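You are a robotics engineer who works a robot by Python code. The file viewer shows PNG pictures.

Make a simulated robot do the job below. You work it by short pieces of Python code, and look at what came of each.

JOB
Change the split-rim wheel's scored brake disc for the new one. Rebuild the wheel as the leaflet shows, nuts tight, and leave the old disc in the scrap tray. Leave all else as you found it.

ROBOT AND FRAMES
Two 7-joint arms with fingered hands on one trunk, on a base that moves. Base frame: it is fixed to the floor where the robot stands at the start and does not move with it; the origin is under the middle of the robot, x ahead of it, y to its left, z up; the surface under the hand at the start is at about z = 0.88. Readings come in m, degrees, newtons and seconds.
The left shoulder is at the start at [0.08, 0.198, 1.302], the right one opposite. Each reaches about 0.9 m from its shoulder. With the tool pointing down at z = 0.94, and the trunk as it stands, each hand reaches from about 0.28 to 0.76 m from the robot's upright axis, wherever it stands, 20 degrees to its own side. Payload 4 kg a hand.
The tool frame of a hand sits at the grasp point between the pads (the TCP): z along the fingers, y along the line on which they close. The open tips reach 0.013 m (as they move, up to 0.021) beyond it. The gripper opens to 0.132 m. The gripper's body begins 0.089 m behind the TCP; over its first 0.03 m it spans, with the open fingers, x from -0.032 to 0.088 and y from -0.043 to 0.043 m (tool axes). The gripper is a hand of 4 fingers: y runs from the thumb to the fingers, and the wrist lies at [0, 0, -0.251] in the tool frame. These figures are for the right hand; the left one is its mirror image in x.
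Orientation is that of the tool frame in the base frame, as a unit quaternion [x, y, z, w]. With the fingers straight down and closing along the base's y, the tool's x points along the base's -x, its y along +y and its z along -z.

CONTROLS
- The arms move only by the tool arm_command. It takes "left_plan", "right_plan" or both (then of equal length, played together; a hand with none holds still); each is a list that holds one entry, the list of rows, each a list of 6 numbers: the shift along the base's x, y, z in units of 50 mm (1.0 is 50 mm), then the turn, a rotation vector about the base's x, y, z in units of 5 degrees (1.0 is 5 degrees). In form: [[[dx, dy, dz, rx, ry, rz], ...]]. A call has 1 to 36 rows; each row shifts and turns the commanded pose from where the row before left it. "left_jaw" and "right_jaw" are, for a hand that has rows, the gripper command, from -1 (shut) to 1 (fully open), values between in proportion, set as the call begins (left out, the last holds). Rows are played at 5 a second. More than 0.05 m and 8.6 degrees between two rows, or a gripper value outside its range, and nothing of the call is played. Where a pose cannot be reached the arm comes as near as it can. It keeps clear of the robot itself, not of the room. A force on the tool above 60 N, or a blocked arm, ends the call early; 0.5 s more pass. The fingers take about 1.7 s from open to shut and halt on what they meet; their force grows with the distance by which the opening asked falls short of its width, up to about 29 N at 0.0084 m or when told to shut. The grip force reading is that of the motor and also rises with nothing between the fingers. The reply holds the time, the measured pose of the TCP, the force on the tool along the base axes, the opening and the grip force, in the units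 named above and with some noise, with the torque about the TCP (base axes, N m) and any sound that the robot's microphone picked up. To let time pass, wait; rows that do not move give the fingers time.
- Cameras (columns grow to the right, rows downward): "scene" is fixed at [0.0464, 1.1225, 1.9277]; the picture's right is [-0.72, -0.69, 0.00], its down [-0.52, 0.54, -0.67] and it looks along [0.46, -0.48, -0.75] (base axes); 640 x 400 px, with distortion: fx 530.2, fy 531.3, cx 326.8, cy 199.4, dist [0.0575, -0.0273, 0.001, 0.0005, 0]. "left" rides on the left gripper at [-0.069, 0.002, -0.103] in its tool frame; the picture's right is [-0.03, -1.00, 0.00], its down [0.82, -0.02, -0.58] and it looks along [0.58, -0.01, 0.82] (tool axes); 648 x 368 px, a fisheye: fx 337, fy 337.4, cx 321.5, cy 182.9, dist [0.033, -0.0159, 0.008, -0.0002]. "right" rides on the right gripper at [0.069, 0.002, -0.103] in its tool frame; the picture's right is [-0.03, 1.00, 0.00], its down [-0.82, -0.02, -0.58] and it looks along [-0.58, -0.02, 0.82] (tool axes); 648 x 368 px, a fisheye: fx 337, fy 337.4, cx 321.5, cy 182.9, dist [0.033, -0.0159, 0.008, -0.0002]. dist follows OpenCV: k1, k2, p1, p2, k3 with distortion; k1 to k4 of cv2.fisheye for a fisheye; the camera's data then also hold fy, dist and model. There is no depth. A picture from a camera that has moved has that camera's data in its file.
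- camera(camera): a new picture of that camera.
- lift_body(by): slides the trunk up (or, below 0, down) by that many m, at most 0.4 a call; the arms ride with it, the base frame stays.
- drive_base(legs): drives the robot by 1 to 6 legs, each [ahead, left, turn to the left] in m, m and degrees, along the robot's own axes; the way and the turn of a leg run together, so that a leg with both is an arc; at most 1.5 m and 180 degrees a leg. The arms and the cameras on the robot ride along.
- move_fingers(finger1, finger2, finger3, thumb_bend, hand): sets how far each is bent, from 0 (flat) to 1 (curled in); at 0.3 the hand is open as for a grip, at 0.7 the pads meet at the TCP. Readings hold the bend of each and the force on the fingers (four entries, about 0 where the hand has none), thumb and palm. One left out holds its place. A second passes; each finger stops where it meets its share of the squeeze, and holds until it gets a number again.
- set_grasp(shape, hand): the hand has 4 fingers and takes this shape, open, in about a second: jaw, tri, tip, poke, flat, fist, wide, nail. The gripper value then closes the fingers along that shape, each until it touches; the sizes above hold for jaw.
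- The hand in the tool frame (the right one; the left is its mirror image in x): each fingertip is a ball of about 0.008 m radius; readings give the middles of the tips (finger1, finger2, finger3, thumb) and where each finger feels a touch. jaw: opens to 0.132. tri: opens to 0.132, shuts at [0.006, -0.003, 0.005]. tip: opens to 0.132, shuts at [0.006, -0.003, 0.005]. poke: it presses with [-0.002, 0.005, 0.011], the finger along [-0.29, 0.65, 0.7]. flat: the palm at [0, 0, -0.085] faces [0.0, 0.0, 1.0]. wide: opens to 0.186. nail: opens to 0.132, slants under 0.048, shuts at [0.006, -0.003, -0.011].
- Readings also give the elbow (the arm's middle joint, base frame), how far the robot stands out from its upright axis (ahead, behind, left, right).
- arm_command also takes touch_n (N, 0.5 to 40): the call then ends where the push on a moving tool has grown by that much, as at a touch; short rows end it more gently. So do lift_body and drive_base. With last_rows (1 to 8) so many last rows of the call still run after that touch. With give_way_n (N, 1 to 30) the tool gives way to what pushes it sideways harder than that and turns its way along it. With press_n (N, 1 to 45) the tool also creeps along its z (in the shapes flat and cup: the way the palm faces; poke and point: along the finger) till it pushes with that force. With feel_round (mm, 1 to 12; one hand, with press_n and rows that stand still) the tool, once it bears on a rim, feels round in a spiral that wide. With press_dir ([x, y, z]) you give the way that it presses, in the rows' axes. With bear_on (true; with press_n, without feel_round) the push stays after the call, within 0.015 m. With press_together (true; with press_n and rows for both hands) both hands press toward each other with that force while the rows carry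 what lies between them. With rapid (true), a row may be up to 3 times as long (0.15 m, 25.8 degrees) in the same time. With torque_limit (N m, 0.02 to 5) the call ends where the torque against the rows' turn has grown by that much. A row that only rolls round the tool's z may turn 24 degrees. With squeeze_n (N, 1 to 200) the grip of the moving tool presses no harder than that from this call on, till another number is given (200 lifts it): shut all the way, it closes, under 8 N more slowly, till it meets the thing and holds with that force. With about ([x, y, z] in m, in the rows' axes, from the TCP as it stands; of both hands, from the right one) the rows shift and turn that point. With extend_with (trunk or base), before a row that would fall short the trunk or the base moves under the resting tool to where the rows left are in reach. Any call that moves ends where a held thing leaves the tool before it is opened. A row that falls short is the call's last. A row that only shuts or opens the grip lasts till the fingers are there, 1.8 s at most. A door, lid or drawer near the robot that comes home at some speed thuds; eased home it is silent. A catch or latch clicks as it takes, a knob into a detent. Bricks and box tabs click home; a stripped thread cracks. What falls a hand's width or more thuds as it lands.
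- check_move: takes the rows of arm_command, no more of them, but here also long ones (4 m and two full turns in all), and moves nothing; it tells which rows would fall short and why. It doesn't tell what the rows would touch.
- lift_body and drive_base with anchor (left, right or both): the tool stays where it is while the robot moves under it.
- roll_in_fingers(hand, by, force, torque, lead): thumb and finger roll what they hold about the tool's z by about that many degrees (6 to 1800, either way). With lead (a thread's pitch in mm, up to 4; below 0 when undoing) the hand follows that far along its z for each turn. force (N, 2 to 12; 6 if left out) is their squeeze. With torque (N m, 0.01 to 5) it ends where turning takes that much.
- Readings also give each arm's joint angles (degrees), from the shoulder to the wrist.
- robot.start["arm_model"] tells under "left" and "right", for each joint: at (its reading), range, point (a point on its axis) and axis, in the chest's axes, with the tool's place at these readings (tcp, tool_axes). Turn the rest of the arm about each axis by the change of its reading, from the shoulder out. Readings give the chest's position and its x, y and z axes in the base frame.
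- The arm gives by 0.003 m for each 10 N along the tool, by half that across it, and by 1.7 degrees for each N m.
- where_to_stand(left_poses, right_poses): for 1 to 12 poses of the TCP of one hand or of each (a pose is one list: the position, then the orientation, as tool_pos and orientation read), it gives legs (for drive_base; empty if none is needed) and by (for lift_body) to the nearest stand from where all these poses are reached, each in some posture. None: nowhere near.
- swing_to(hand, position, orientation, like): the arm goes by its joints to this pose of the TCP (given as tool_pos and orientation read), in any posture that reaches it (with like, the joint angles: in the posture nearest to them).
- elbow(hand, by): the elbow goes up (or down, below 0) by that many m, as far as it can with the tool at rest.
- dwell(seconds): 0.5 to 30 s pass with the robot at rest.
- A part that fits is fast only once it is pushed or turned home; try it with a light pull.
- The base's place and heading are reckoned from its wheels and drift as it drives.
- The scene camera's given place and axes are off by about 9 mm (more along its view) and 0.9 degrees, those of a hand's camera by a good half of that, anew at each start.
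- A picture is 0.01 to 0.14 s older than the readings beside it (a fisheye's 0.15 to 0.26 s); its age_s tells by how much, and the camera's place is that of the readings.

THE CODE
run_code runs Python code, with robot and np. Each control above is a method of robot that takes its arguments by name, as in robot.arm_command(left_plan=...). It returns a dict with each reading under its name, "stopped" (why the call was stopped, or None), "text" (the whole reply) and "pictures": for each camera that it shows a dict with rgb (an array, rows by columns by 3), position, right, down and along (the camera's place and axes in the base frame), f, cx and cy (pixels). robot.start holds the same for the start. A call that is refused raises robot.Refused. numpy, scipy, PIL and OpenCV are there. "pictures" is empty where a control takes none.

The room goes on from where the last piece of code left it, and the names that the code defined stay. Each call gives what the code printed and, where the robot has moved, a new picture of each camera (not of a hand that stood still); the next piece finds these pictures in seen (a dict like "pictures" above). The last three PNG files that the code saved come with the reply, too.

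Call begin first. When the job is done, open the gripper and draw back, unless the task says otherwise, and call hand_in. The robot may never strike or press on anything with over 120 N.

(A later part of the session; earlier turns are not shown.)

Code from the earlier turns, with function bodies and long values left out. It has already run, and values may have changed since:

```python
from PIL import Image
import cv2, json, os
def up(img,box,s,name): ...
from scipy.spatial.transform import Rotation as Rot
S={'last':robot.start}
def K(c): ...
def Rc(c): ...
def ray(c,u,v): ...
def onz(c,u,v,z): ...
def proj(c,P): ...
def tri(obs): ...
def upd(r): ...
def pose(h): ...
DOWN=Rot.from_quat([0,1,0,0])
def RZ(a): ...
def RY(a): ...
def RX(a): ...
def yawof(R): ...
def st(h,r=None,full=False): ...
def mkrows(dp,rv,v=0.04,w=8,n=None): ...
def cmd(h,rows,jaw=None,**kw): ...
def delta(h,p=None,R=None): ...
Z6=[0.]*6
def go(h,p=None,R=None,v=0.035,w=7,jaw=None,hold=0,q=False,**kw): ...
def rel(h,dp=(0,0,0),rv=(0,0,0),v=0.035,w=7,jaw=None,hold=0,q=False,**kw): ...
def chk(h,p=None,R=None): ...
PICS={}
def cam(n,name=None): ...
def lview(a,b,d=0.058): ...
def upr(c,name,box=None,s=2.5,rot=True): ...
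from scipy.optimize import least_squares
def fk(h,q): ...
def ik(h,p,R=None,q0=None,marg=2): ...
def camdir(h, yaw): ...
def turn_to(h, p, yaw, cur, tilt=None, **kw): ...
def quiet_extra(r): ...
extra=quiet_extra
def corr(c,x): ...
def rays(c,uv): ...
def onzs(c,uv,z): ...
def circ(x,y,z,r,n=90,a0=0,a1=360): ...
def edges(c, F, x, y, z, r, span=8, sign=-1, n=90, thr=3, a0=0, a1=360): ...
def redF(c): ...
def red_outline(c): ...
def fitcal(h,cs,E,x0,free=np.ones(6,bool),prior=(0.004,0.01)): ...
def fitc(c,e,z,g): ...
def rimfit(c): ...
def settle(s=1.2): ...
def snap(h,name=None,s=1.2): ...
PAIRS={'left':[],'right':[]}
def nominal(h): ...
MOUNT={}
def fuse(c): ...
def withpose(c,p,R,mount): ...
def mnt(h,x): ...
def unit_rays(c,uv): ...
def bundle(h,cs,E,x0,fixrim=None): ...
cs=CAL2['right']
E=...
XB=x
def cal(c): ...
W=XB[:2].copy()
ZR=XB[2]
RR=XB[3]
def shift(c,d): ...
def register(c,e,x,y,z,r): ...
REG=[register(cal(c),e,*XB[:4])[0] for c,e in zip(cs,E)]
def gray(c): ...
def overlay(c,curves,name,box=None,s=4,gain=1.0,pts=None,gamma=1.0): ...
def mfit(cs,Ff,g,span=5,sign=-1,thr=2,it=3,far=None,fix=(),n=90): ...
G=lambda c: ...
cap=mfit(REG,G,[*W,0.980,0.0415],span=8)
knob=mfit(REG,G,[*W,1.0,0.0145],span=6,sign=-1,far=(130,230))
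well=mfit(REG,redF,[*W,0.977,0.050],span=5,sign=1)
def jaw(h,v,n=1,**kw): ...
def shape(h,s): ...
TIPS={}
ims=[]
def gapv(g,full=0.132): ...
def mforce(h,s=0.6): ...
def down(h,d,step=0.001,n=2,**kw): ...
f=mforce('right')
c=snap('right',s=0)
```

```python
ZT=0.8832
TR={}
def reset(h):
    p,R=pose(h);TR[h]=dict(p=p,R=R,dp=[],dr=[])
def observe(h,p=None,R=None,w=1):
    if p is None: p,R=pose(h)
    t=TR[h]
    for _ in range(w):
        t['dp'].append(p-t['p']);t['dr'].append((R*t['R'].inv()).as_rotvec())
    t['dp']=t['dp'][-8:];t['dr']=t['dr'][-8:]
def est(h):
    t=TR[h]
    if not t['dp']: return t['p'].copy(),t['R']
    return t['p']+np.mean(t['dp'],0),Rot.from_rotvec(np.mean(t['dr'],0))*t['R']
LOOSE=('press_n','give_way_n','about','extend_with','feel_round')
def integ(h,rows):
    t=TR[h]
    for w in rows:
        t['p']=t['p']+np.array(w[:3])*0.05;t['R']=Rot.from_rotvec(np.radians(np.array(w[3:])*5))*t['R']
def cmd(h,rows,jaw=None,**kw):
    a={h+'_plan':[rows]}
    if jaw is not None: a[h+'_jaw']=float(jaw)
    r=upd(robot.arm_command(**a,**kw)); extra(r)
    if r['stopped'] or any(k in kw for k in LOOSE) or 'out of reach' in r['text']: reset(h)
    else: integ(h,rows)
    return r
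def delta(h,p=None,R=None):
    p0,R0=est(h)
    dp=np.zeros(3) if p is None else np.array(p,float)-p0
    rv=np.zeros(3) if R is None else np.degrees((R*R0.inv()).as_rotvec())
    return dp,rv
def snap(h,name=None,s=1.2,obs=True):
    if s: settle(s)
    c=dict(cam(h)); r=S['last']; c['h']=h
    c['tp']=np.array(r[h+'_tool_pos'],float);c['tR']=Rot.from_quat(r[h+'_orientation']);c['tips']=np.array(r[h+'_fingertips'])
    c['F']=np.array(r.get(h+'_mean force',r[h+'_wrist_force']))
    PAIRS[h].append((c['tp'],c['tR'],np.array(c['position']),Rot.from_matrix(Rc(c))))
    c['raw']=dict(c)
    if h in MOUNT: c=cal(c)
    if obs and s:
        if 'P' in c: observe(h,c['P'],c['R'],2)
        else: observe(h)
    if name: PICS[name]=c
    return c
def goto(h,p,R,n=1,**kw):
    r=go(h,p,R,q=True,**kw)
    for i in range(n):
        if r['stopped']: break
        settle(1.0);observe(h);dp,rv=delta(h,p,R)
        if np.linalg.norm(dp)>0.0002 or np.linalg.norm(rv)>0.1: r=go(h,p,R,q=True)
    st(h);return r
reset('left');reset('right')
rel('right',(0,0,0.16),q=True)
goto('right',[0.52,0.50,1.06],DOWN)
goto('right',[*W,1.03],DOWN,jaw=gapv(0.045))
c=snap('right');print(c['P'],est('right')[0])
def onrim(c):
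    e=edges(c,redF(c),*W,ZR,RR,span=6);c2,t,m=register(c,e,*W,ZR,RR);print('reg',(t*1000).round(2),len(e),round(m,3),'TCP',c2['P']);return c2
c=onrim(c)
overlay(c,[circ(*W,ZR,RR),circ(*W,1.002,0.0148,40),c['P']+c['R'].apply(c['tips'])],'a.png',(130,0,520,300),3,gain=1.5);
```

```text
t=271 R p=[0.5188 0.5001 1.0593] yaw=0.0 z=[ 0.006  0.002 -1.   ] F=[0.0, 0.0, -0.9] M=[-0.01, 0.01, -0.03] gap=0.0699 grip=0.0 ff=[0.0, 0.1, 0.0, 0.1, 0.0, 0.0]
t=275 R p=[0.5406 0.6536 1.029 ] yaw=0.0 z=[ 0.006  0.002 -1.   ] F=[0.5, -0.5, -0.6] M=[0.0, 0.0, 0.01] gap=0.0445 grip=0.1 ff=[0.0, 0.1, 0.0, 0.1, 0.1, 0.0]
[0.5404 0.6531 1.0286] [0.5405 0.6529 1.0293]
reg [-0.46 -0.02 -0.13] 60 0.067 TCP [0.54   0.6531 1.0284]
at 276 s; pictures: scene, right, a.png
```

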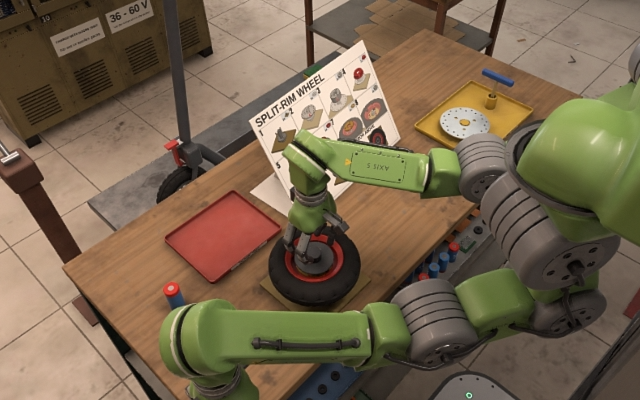

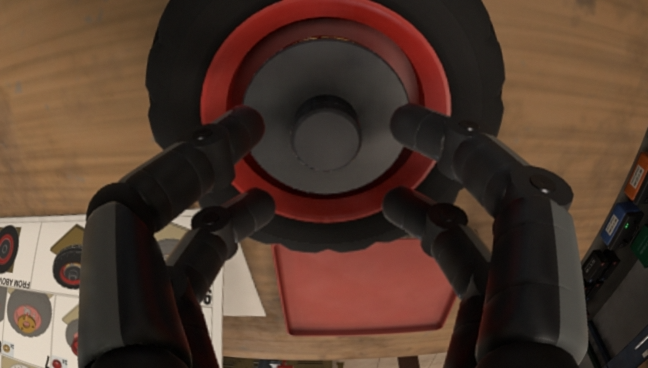

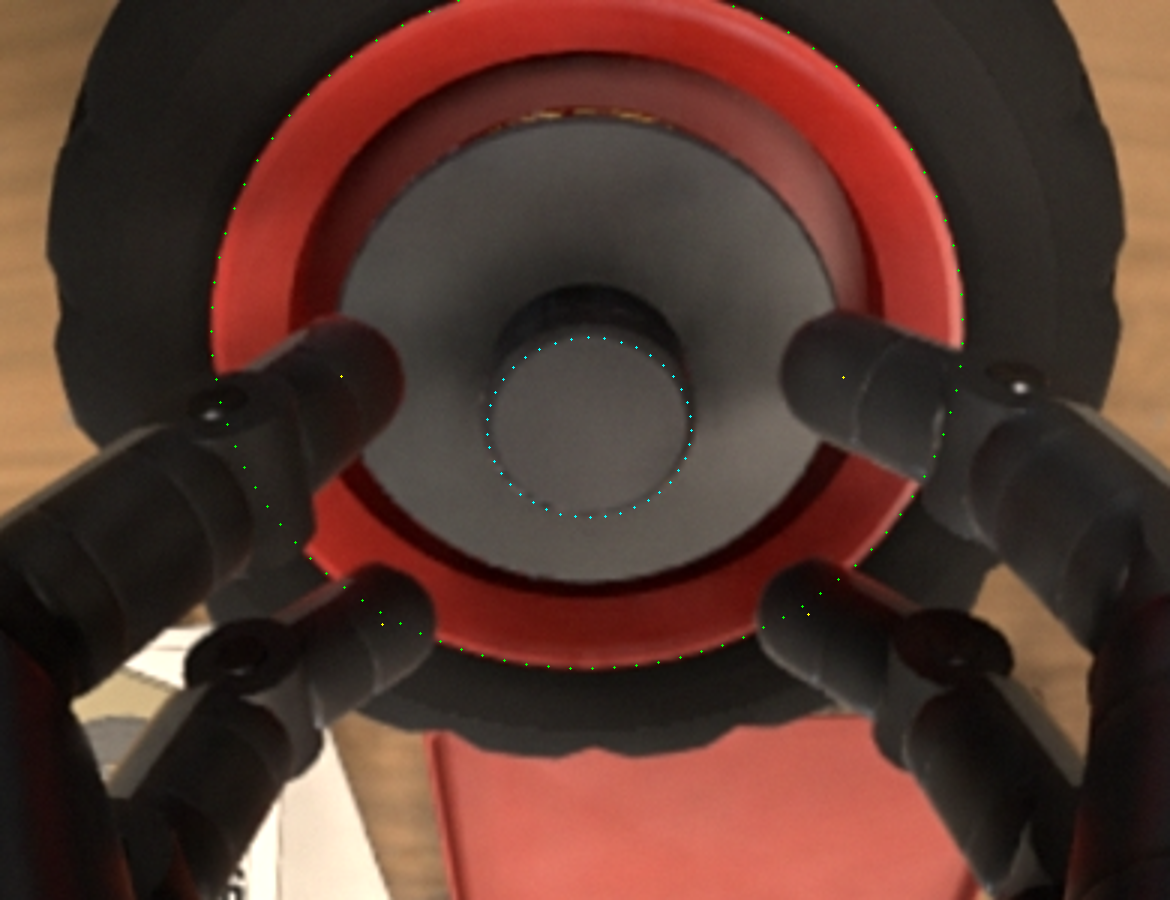

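```python
r=go('right',[*W,1.000],DOWN,v=0.004,touch_n=3)
r=jaw('right',-1,3,squeeze_n=15);st('right',full=True)
c=snap('right','capgrip',obs=False);print(c['F'],c['P'])
for i in range(4):
    r=rel('right',(0,0,0.0015),hold=3,q=True);print(r['right_mean force'],r['right_tool_pos'],r['right_finger_gap'],r['right_grip_force'])
    if r['right_mean force'][2]<-10:break
```

```text
t=278 R p=[0.5403 0.6522 0.9991] yaw=0.0 z=[ 0.004  0.    -1.   ] F=[0.4, 0.6, 0.2] M=[0.04, 0.01, -0.02] gap=0.0445 grip=0.0 ff=[0.1, 0.0, 0.1, 0.0, 0.1, 0.1]
   > right_touch: [[0.0133, 0.0075, 0.0039], [-0.0133, 0.0091, 0.0037], [-0.0142, -0.0076, 0.0043], [0.0147, -0.0056, 0.0036]]
t=281 R p=[0.54   0.6517 0.9982] yaw=0.0 z=[ 0.004  0.    -1.   ] F=[0.3, 0.0, -0.2] M=[0.01, 0.01, 0.01] gap=0.0091 grip=10.6 ff=[8.0, 8.5, 8.1, 0.0, 8.1, 0.0] q=[-44.5, 30.2, 28.3, 41.9, 136.3, 124.7, 90.1] elb=[0.3165, 0.4369, 1.2308] tips=[[0.0182, 0.0106, 0.0044], [-0.0177, 0.0112, 0.0043], [-0.018, -0.0103, 0.0033], [0.0193, -0.009, 0.0032]] bend=[0.69, 0.69, 0.69, 0.68]
[ 0.66 -0.12  0.05] [0.5407 0.652  0.9984]
   > right_touch: [[0.0135, 0.0064, 0.0054], [-0.0141, 0.0083, 0.0036], [-0.0139, -0.0066, 0.0044], [0.0145, -0.0055, 0.0045]]
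[2.58, -0.59, -2.32] [0.5399, 0.6517, 0.9987] 0.0068 14.6
   > right_touch: [[0.0138, 0.0078, 0.0048], [-0.014, 0.0077, 0.0041], [-0.0134, -0.008, 0.0048], [0.0152, -0.0061, 0.0055]]
[2.59, -0.59, -5.58] [0.5416, 0.6524, 0.9971] 0.0063 15.3
   > right_touch: [[0.0137, 0.0076, 0.0049], [-0.0139, 0.0083, 0.0056], [-0.0145, -0.0062, 0.0049], [0.0153, -0.0061, 0.0047]]
   > heard: pop
[0.81, -0.93, -0.28] [0.5395, 0.6526, 1.0025] 0.0049 10.9
   > right_touch: [[0.0141, 0.007, 0.0049], [-0.0137, 0.0083, 0.0054], [-0.0143, -0.0083, 0.0053], [0.0144, -0.0055, 0.0045]]
[0.04, -0.99, -0.67] [0.5395, 0.6533, 1.0041] 0.0049 10.0
at 286 s; pictures: scene, right
```

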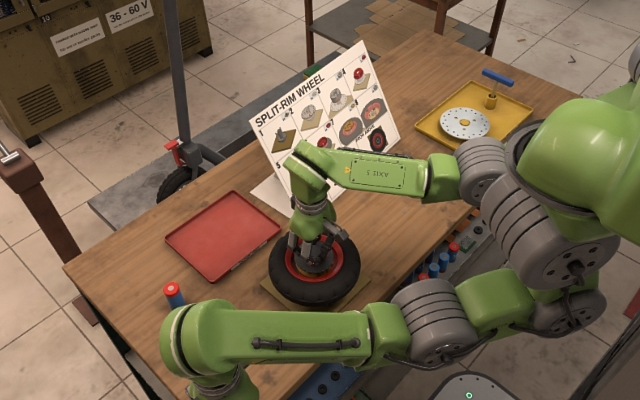

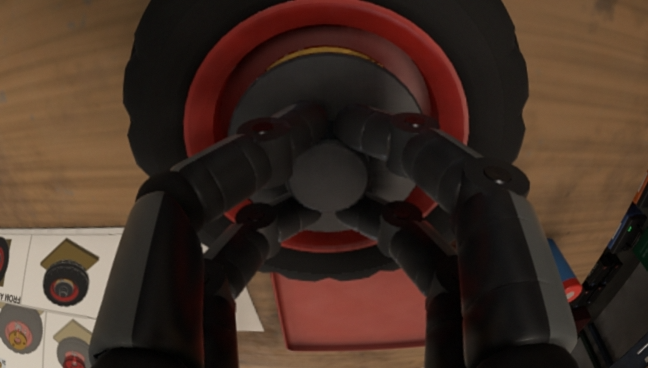

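```python
def quiet_extra(r):
    keys=list(robot.start.keys())
    for l in r['text'].split('\n'):
        if any(l.startswith(k+':') for k in keys) or 'joints allow a turn' in l or '_mean force' in l or '_touch:' in l: continue
        print('   >',l)
extra=quiet_extra
rel('right',(0,0,0.02),v=0.004)
rel('right',(0,0,0.03),v=0.01)
c=snap('right','capheld');print(c['F'],c['P']);st('right',full=True)
upr(c,'a.png',(130,0,520,300),3,rot=False)
```

```text
t=288 R p=[0.5401 0.6525 1.0257] yaw=0.1 z=[ 0.002 -0.002 -1.   ] F=[0.1, 0.2, 0.2] M=[0.04, 0.06, -0.01] gap=0.0049 grip=10.5 ff=[10.8, 11.3, 9.6, 0.1, 9.7, 0.0]
t=289 R p=[0.541  0.6541 1.0533] yaw=0.1 z=[ 0.002 -0.002 -1.   ] F=[-0.6, -0.3, -0.3] M=[0.01, 0.01, -0.01] gap=0.0049 grip=10.6 ff=[10.9, 11.5, 9.7, 0.0, 9.9, 0.0]
[-0.09 -0.19 -0.59] [0.5399 0.6536 1.0573]
t=290 R p=[0.5393 0.6533 1.0579] yaw=0.1 z=[ 0.002 -0.002 -1.   ] F=[0.0, -0.1, -0.7] M=[0.01, 0.02, 0.02] gap=0.0049 grip=10.5 ff=[10.9, 11.6, 9.7, 0.0, 9.9, 0.1] q=[-44.5, 29.7, 36.9, 40.6, 128.7, 136.3, 82.6] elb=[0.3172, 0.4413, 1.2533] tips=[[0.0185, 0.0097, 0.0044], [-0.0184, 0.0102, 0.0044], [-0.0178, -0.0097, 0.0045], [0.02, -0.0085, 0.0051]] bend=[0.69, 0.69, 0.69, 0.69]
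at 290 s; pictures: scene, right, a.png
```

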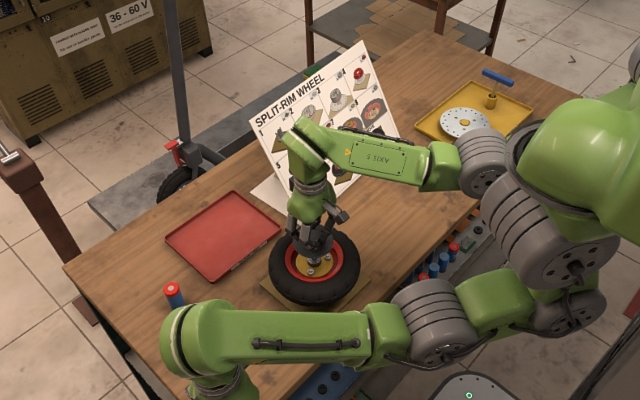

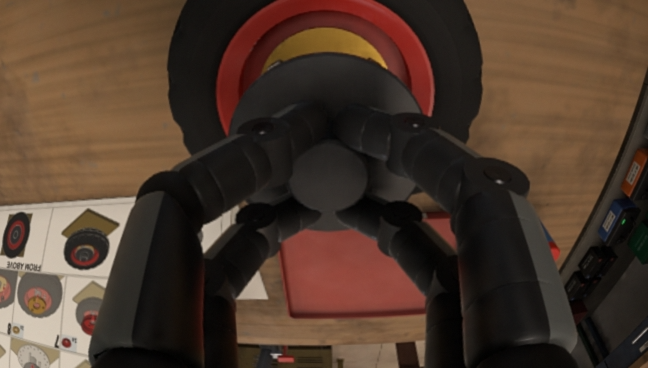

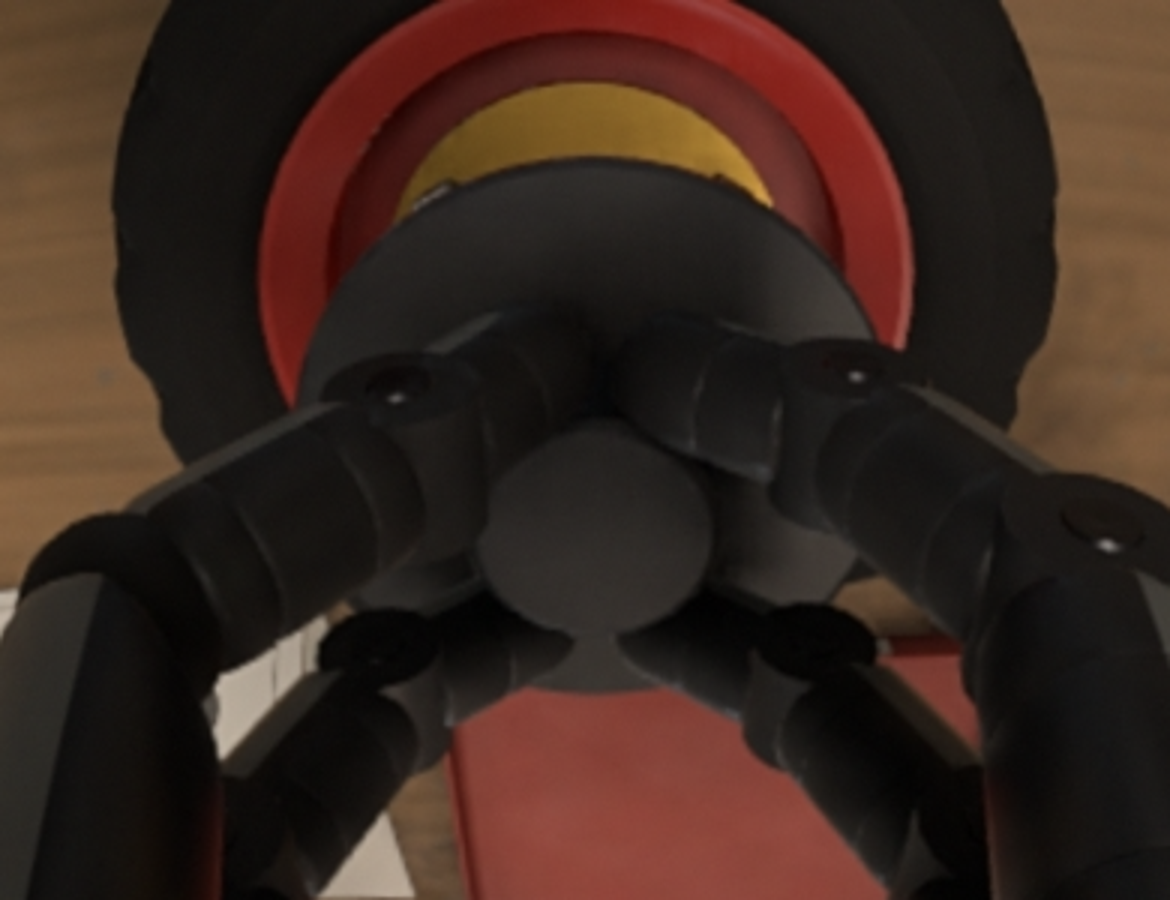

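```python
SPOT=dict(cap=np.array([0.46,0.145]),rimU=np.array([0.48,0.46]),rimL=np.array([0.48,0.29]),plate=np.array([0.615,0.385]),spacer=np.array([0.62,0.245]))
go('right',[0.50,0.40,1.05],DOWN,q=True)
chk('right',[*SPOT['cap'],0.96],DOWN)
go('right',[*SPOT['cap'],0.96],DOWN,q=True)
goto('right',[*SPOT['cap'],0.928],DOWN,v=0.01)
r=down('right',0.032,0.0008,2)
print(mforce('right'));st('right')
```

```text
every row is in reach
right fingertips at the last pose, as now bent (base frame): [[0.442, 0.153, 0.955], [0.478, 0.153, 0.954], [0.478, 0.134, 0.953], [0.44, 0.139, 0.956]]
t=298 R p=[0.4585 0.1445 0.9268] yaw=0.1 z=[ 0.    -0.002 -1.   ] F=[0.6, -0.2, -0.1] M=[-0.02, -0.01, 0.01] gap=0.0044 grip=10.5 ff=[13.5, 12.8, 15.0, 0.0, 13.5, 0.0]
   > stopped in row 36 (right hand): the force on the tool changed by as much as was asked; the commanded pose now lies on the row's line, as far along as the tool got
t=306 R p=[0.4603 0.1436 0.9003] yaw=0.1 z=[ 0.    -0.002 -1.   ] F=[-0.4, -0.3, 0.8] M=[0.02, -0.06, -0.01] gap=0.0045 grip=10.6 ff=[13.1, 13.4, 15.4, 0.0, 14.6, 0.0] STOP=stopped in row 36 (right hand): the force on the tool changed by as much as was asked; the commanded pose now lies on the row's line, as far along as the tool got
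[-0.17 -0.24  0.4 ]
t=306 R p=[0.4602 0.1437 0.9003] yaw=0.1 z=[ 0.    -0.002 -1.   ] F=[-0.6, -0.3, 0.3] M=[0.01, -0.04, 0.03] gap=0.0045 grip=11.2 ff=[13.0, 13.6, 15.5, 0.0, 14.6, 0.1]
at 306 s; pictures: scene, right
```

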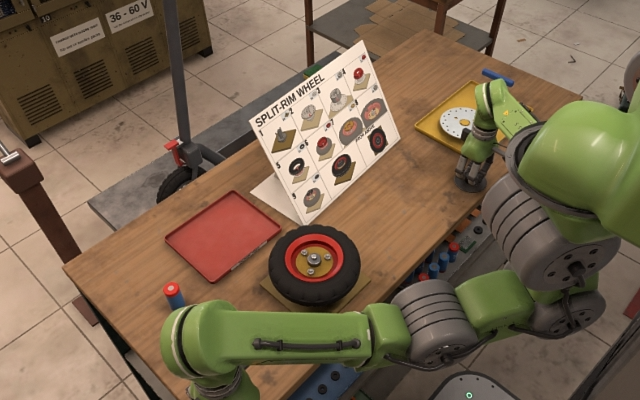

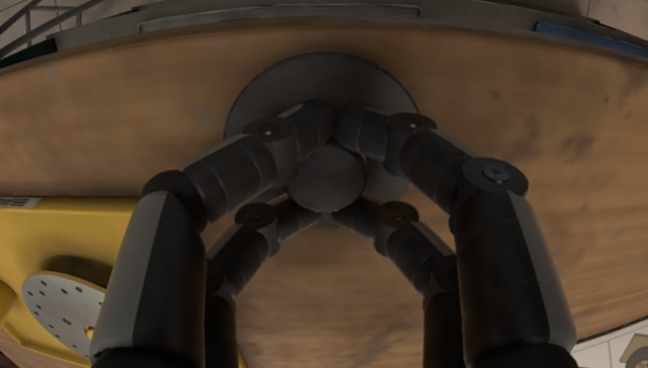

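```python
r=jaw('right',gapv(0.05),3)
rel('right',(0,0,0.06),v=0.015,q=True);c=snap('right','capdown')
go('right',[0.50,0.30,1.05],DOWN,jaw=1,q=True)
NV=[]
for yaw,off,z,T in [(0,0.012,1.03,None),(-60,0.012,1.03,None),(60,0.012,1.03,None),(120,0.012,1.03,None),(180,0.012,1.03,None),(90,0.04,1.03,None),(0,0.04,1.03,None)]:
    d=camdir('right',yaw);go('right',[*(W+d*off),z],RZ(yaw)*DOWN,q=True);NV.append(onrim(snap('right')))
go('right',[0.535,0.6527,1.04],RY(30)*DOWN,q=True);NV.append(onrim(snap('right')))
ims=[overlay(NV[i],[],None,(190,20,460,250),3.4,gain=1.4) for i in (0,2,6,7)]
Image.fromarray(np.vstack([np.hstack(ims[:2]),np.hstack(ims[2:])])).save('a.png')
```

```text
reg [0.02 0.69 0.79] 90 0.054 TCP [0.5289 0.6523 1.0311]
reg [-0.28 -0.41  1.13] 90 0.05 TCP [0.5341 0.6641 1.0294]
reg [-0.65 -0.21  0.01] 90 0.044 TCP [0.5341 0.6414 1.0301]
reg [-0.03 -0.96 -0.08] 90 0.048 TCP [0.5464 0.6414 1.029 ]
reg [ 1.25 -0.38  0.29] 90 0.052 TCP [0.5513 0.6521 1.0294]
reg [-0.05  0.32  1.14] 90 0.068 TCP [0.5396 0.6119 1.0297]
reg [-0.78  0.21  0.8 ] 90 0.058 TCP [0.4996 0.6514 1.0296]
   > right hand out of reach, approached as far as the arm can: row 5 (row 5: the arm is stretched; short by 0.007 m and 5.0 degrees)
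reg [0.08 0.32 0.51] 90 0.044 TCP [0.5297 0.6532 1.0379]
at 344 s; pictures: scene, right, a.png
```

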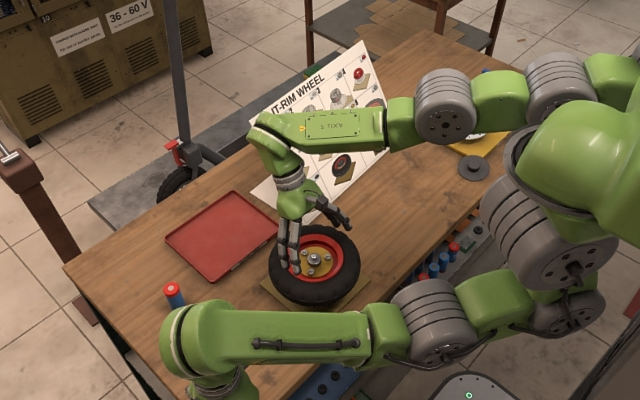

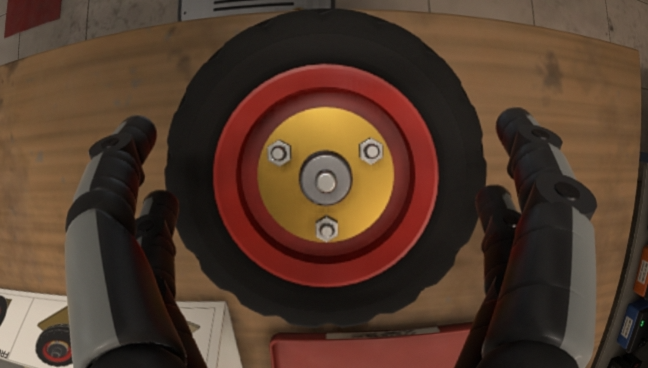

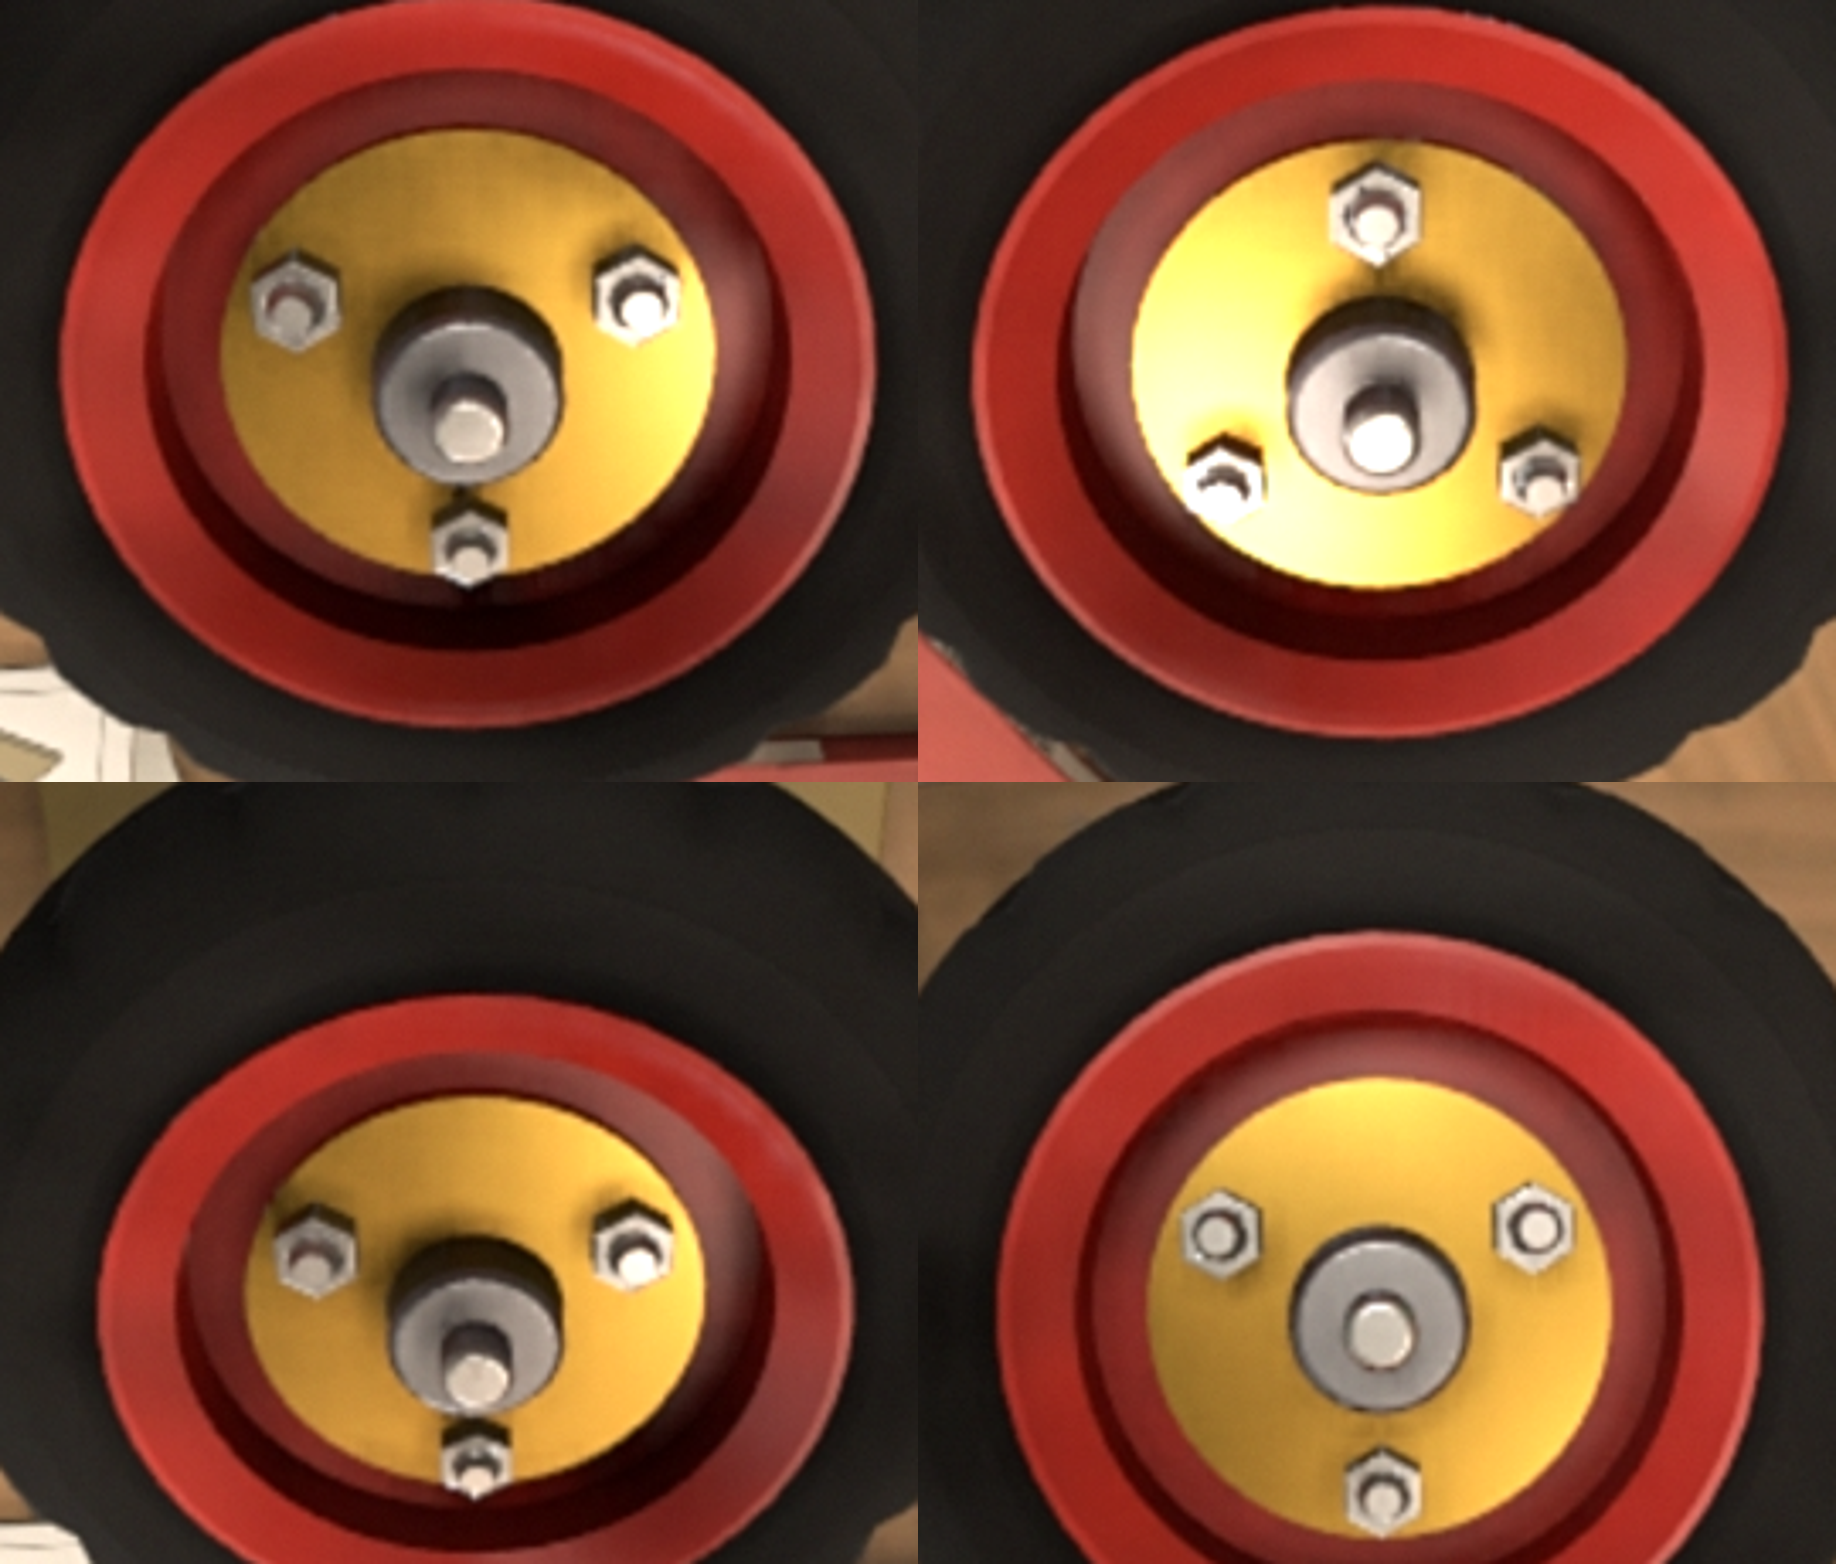

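```python
go('right',[0.52,0.6527,1.05],DOWN,q=True)
def gold(c): a=c['rgb'].astype(float);return a[...,1]-a[...,2]
B=lambda c:c['rgb'][...,2].astype(float)
pl=mfit(NV,gold,[*W,0.963,0.04],span=8);print('plate',pl)
# hand picked points: views 0,2,6,7
def px(i,x,y): return (190+((x-918*(i%2))+.5)/3.4-.5, 20+((y-782*(i//2))+.5)/3.4-.5)
vs=[NV[i] for i in (0,2,6,7)]
def T(pts): return tri([(vs[i],*px(i,*p)) for i,p in pts.items()])
print('pin',T({0:(469,432),1:(1381,441),2:(476,1381),3:(1379,1334)}))
print('stud0',T({0:(469,562),2:(475,1478),3:(1382,1500)}))
print('studA',T({0:(640,310),2:(637,1268),3:(1537,1229)}))
print('studB',T({0:(291,316),2:(311,1271),3:(1216,1236)}))
print('nutA corner',T({0:(637,347),2:(635,1295),3:(1535,1274)}))
print('nutB corner',T({0:(295,352),2:(315,1299),3:(1221,1280)}))
print('nut0 corner',T({0:(469,589),2:(475,1499),3:(1382,1537)}))
print('post',mfit(NV,B,[*W,0.979,0.0135],span=4,far=(120,240)))
```

```text
plate (array([0.5406, 0.6527, 0.9674, 0.0401]), 0.069, 706)
pin (array([0.5406, 0.6525, 0.9869]), [0.0002, 0.0002, 0.0002, 0.0001])
stud0 (array([0.5703, 0.6524, 0.9773]), [0.0002, 0.0002, 0.0001])
studA (array([0.5254, 0.6783, 0.978 ]), [0.0002, 0.0002, 0.0001])
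studB (array([0.5255, 0.6266, 0.9776]), [0.0, 0.0001, 0.0001])
nutA corner (array([0.5331, 0.6788, 0.974 ]), [0.0001, 0.0004, 0.0003])
nutB corner (array([0.533 , 0.6264, 0.9741]), [0.0002, 0.0002, 0.0004])
nut0 corner (array([0.5777, 0.6524, 0.9749]), [0.0002, 0.0001, 0.0001])
post (array([0.5401, 0.6527, 0.9783, 0.0132]), 0.134, 627)
at 345 s; pictures: scene, right
```

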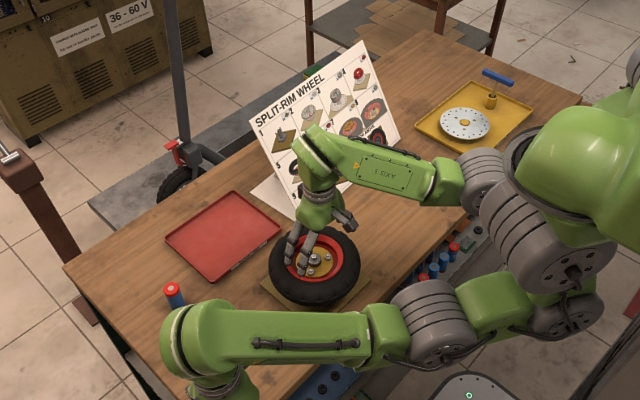

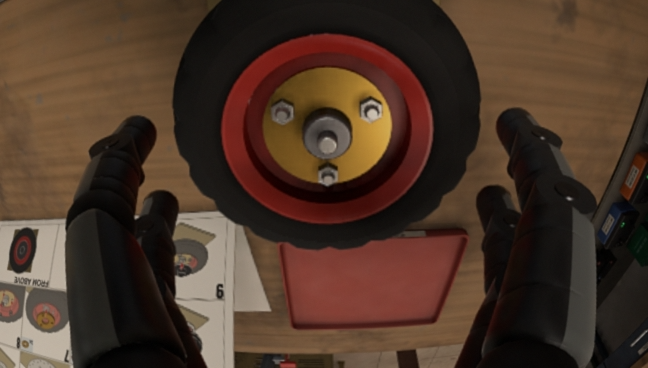

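```python
STUD=[W+0.030*np.array([np.cos(a),np.sin(a)]) for a in np.radians([-0.1,119.9,239.9])];print(STUD)
ZP=0.9674;ZS=0.9776
go('right',[0.52,0.30,1.08],DOWN,q=True)
go('right',[0.53,-0.02,1.08],DOWN,q=True)
chk('right',[0.59,-0.157,1.06],DOWN);
WV=[]
for p,R in [([0.52,-0.13,1.06],DOWN),([0.58,-0.09,1.06],RZ(-90)*DOWN),([0.56,-0.06,1.0],RZ(-90)*RY(-25)*DOWN)]:
    go('right',p,R);WV.append(snap('right'))
Image.fromarray(np.vstack([overlay(c,[],None,(130,0,520,300),2) for c in WV])).save('a.png')
```

```text
[array([0.5705, 0.6526]), array([0.5256, 0.6787]), array([0.5255, 0.6267])]
every row is in reach
right fingertips at the last pose, as now bent (base frame): [[0.57, -0.084, 1.054], [0.606, -0.085, 1.055], [0.606, -0.232, 1.055], [0.57, -0.232, 1.055]]
t=353 R p=[ 0.5199 -0.1302  1.0611] yaw=-0.1 z=[-0.002  0.    -1.   ] F=[0.1, 0.8, -0.4] M=[-0.02, 0.0, -0.02] gap=0.1315 grip=0.1 ff=[0.0, 0.0, 0.0, 0.0, 0.0, 0.0]
t=358 R p=[ 0.5784 -0.0909  1.0607] yaw=-89.7 z=[-0.     0.006 -1.   ] F=[-0.6, 0.1, 0.4] M=[-0.01, 0.0, -0.01] gap=0.1315 grip=0.1 ff=[0.0, 0.0, 0.0, 0.1, 0.0, 0.1]
t=360 R p=[ 0.5573 -0.0595  0.9987] yaw=-90.1 z=[-0.    -0.42  -0.908] F=[-0.1, -0.5, 0.3] M=[-0.04, 0.01, 0.03] gap=0.1315 grip=0.1 ff=[0.0, 0.0, 0.1, 0.0, 0.0, 0.0]
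at 361 s; pictures: scene, right, a.png
```

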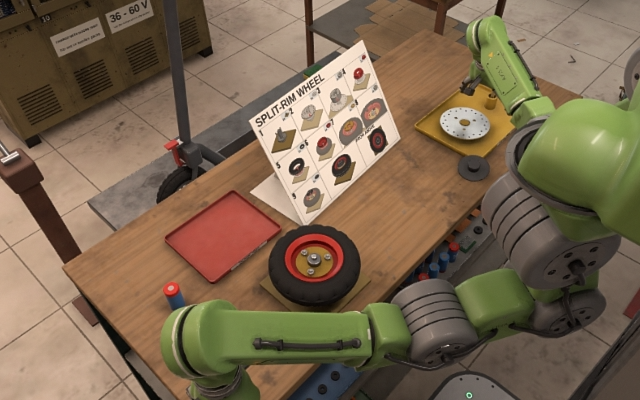

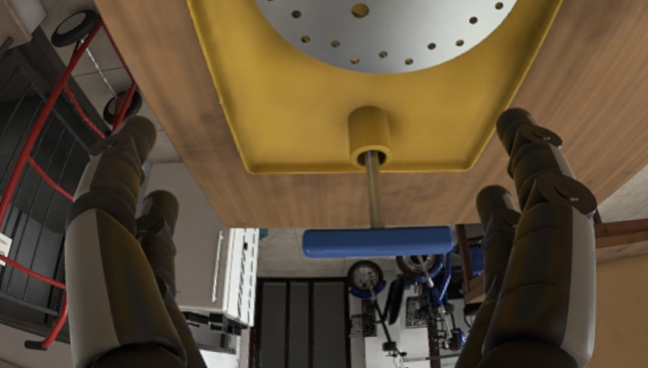

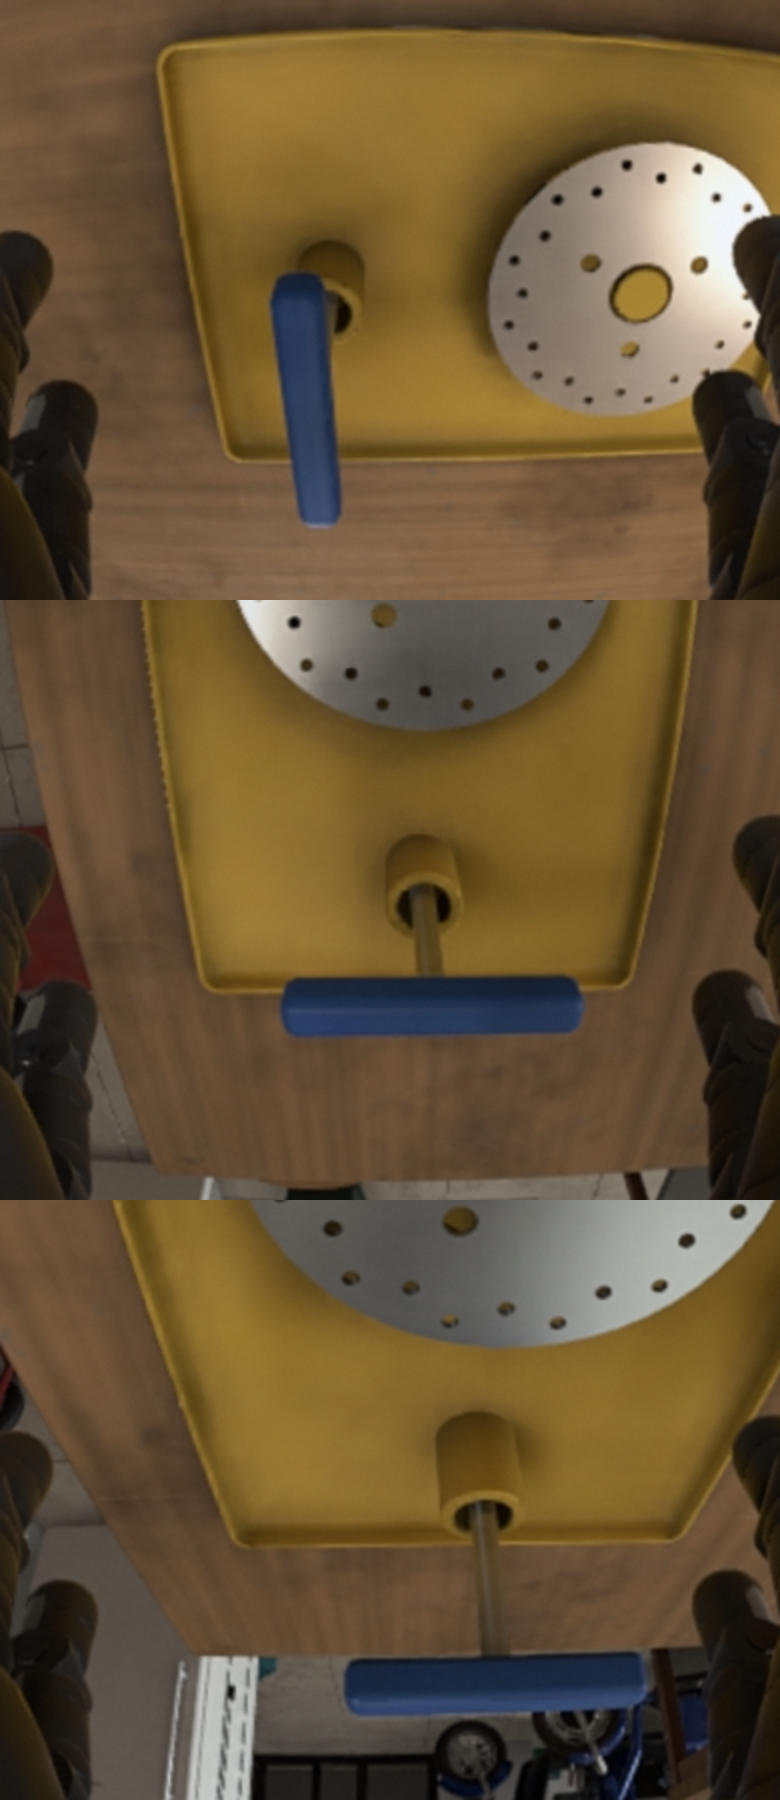

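```python
def p2(i,x,y): return (WV[i],130+(x+.5)/2-.5,(y-600*i+.5)/2-.5)
print('holder top',tri([p2(1,425,904),p2(2,483,1514),p2(0,331,311)]))
print('handle near end',tri([p2(0,298,290),p2(1,286,1008),p2(2,349,1688)]))
print('handle far end',tri([p2(0,320,515),p2(1,580,1004),p2(2,643,1683)]))
def box_pts(c,yaw,L,w,h,n=20):
    P=[]
    for sy in(-1,1):
        for sz in(-1,1): P+=[[t*L/2,sy*w/2,sz*h/2] for t in np.linspace(-1,1,n)]
    for sx in(-1,1):
        for s in(-1,1):
            P+=[[sx*L/2,t*w/2,s*h/2] for t in np.linspace(-1,1,5)]+[[sx*L/2,s*w/2,t*h/2] for t in np.linspace(-1,1,5)]
    return RZ(yaw).apply(P)+c
def blue_mask(c):
    a=c['rgb'].astype(float);return a[...,2]-a[...,0]
def handle_pts(c,ctr):
    F=blue_mask(c);m=(F>22).astype(np.uint8);n,lab,stt,cen=cv2.connectedComponentsWithStats(m);pc=proj(c,[ctr])[0]
    i=min([i for i in range(1,n) if stt[i,4]>600],key=lambda i:np.linalg.norm(cen[i]-pc))
    ct=cv2.findContours((lab==i).astype(np.uint8),cv2.RETR_EXTERNAL,cv2.CHAIN_APPROX_NONE)[0][0].reshape(-1,2).astype(float);return ct
def support(c,P,dirs): return (proj(c,P)@dirs.T).max(0)
dirs=np.array([[np.cos(a),np.sin(a)] for a in np.radians(np.arange(0,360,7.5))])
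def rbox(x):
    c=x[:3];yaw,L,w,h=x[3:7];r=0.003;P=[]
    for t in np.linspace(-1,1,9):
        for sy in(-1,1):
            for sz in(-1,1):
                P+=[[t*(L/2-r),sy*w/2,sz*(h/2-r)],[t*(L/2-r),sy*(w/2-r),sz*h/2]]
    for sx in(-1,1):
        for sy in(-1,1):
            for sz in(-1,1): P+=[[sx*L/2,sy*(w/2-r),sz*(h/2-r)]]
    return RZ(yaw).apply(P)+c
cts=[handle_pts(c,[0.585,-0.157,1.0]) for c in WV[:2]]+[None]
def f(x): return np.concatenate([support(c,rbox(x),dirs)-((ct@dirs.T).max(0)+0.3) for c,ct in zip(WV[:2],cts)])
s=least_squares(f,[0.585,-0.157,1.0,0,0.09,0.016,0.016],x_scale=[.001,.001,.001,1,.001,.001,.001],loss='soft_l1');print(s.x,s.fun.std());HX=s.x
ho=mfit(WV,lambda c:c['rgb'][...,0].astype(float),[0.586,-0.157,0.925,0.0105],span=3,sign=1);print(ho)
Image.fromarray(np.vstack([overlay(c,[rbox(HX),circ(*ho[0],30)],None,(200,60,480,290),3) for c in WV])).save('a.png')
```

```text
holder top (array([ 0.5916, -0.1569,  0.9227]), [0.0011, 0.0003, 0.0009])
handle near end (array([ 0.5435, -0.1583,  0.9896]), [0.0011, 0.0005, 0.0011])
handle far end (array([ 0.6414, -0.1593,  0.9895]), [0.0003, 0.0005, 0.0004])
[ 0.5915 -0.1589  0.9897  0.0127  0.0974  0.0133  0.0165] 0.3494006484941869
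(array([ 0.5851, -0.1572,  0.9246,  0.0106]), 0.894, 101)
at 361 s; pictures: none, as the robot has not moved
```

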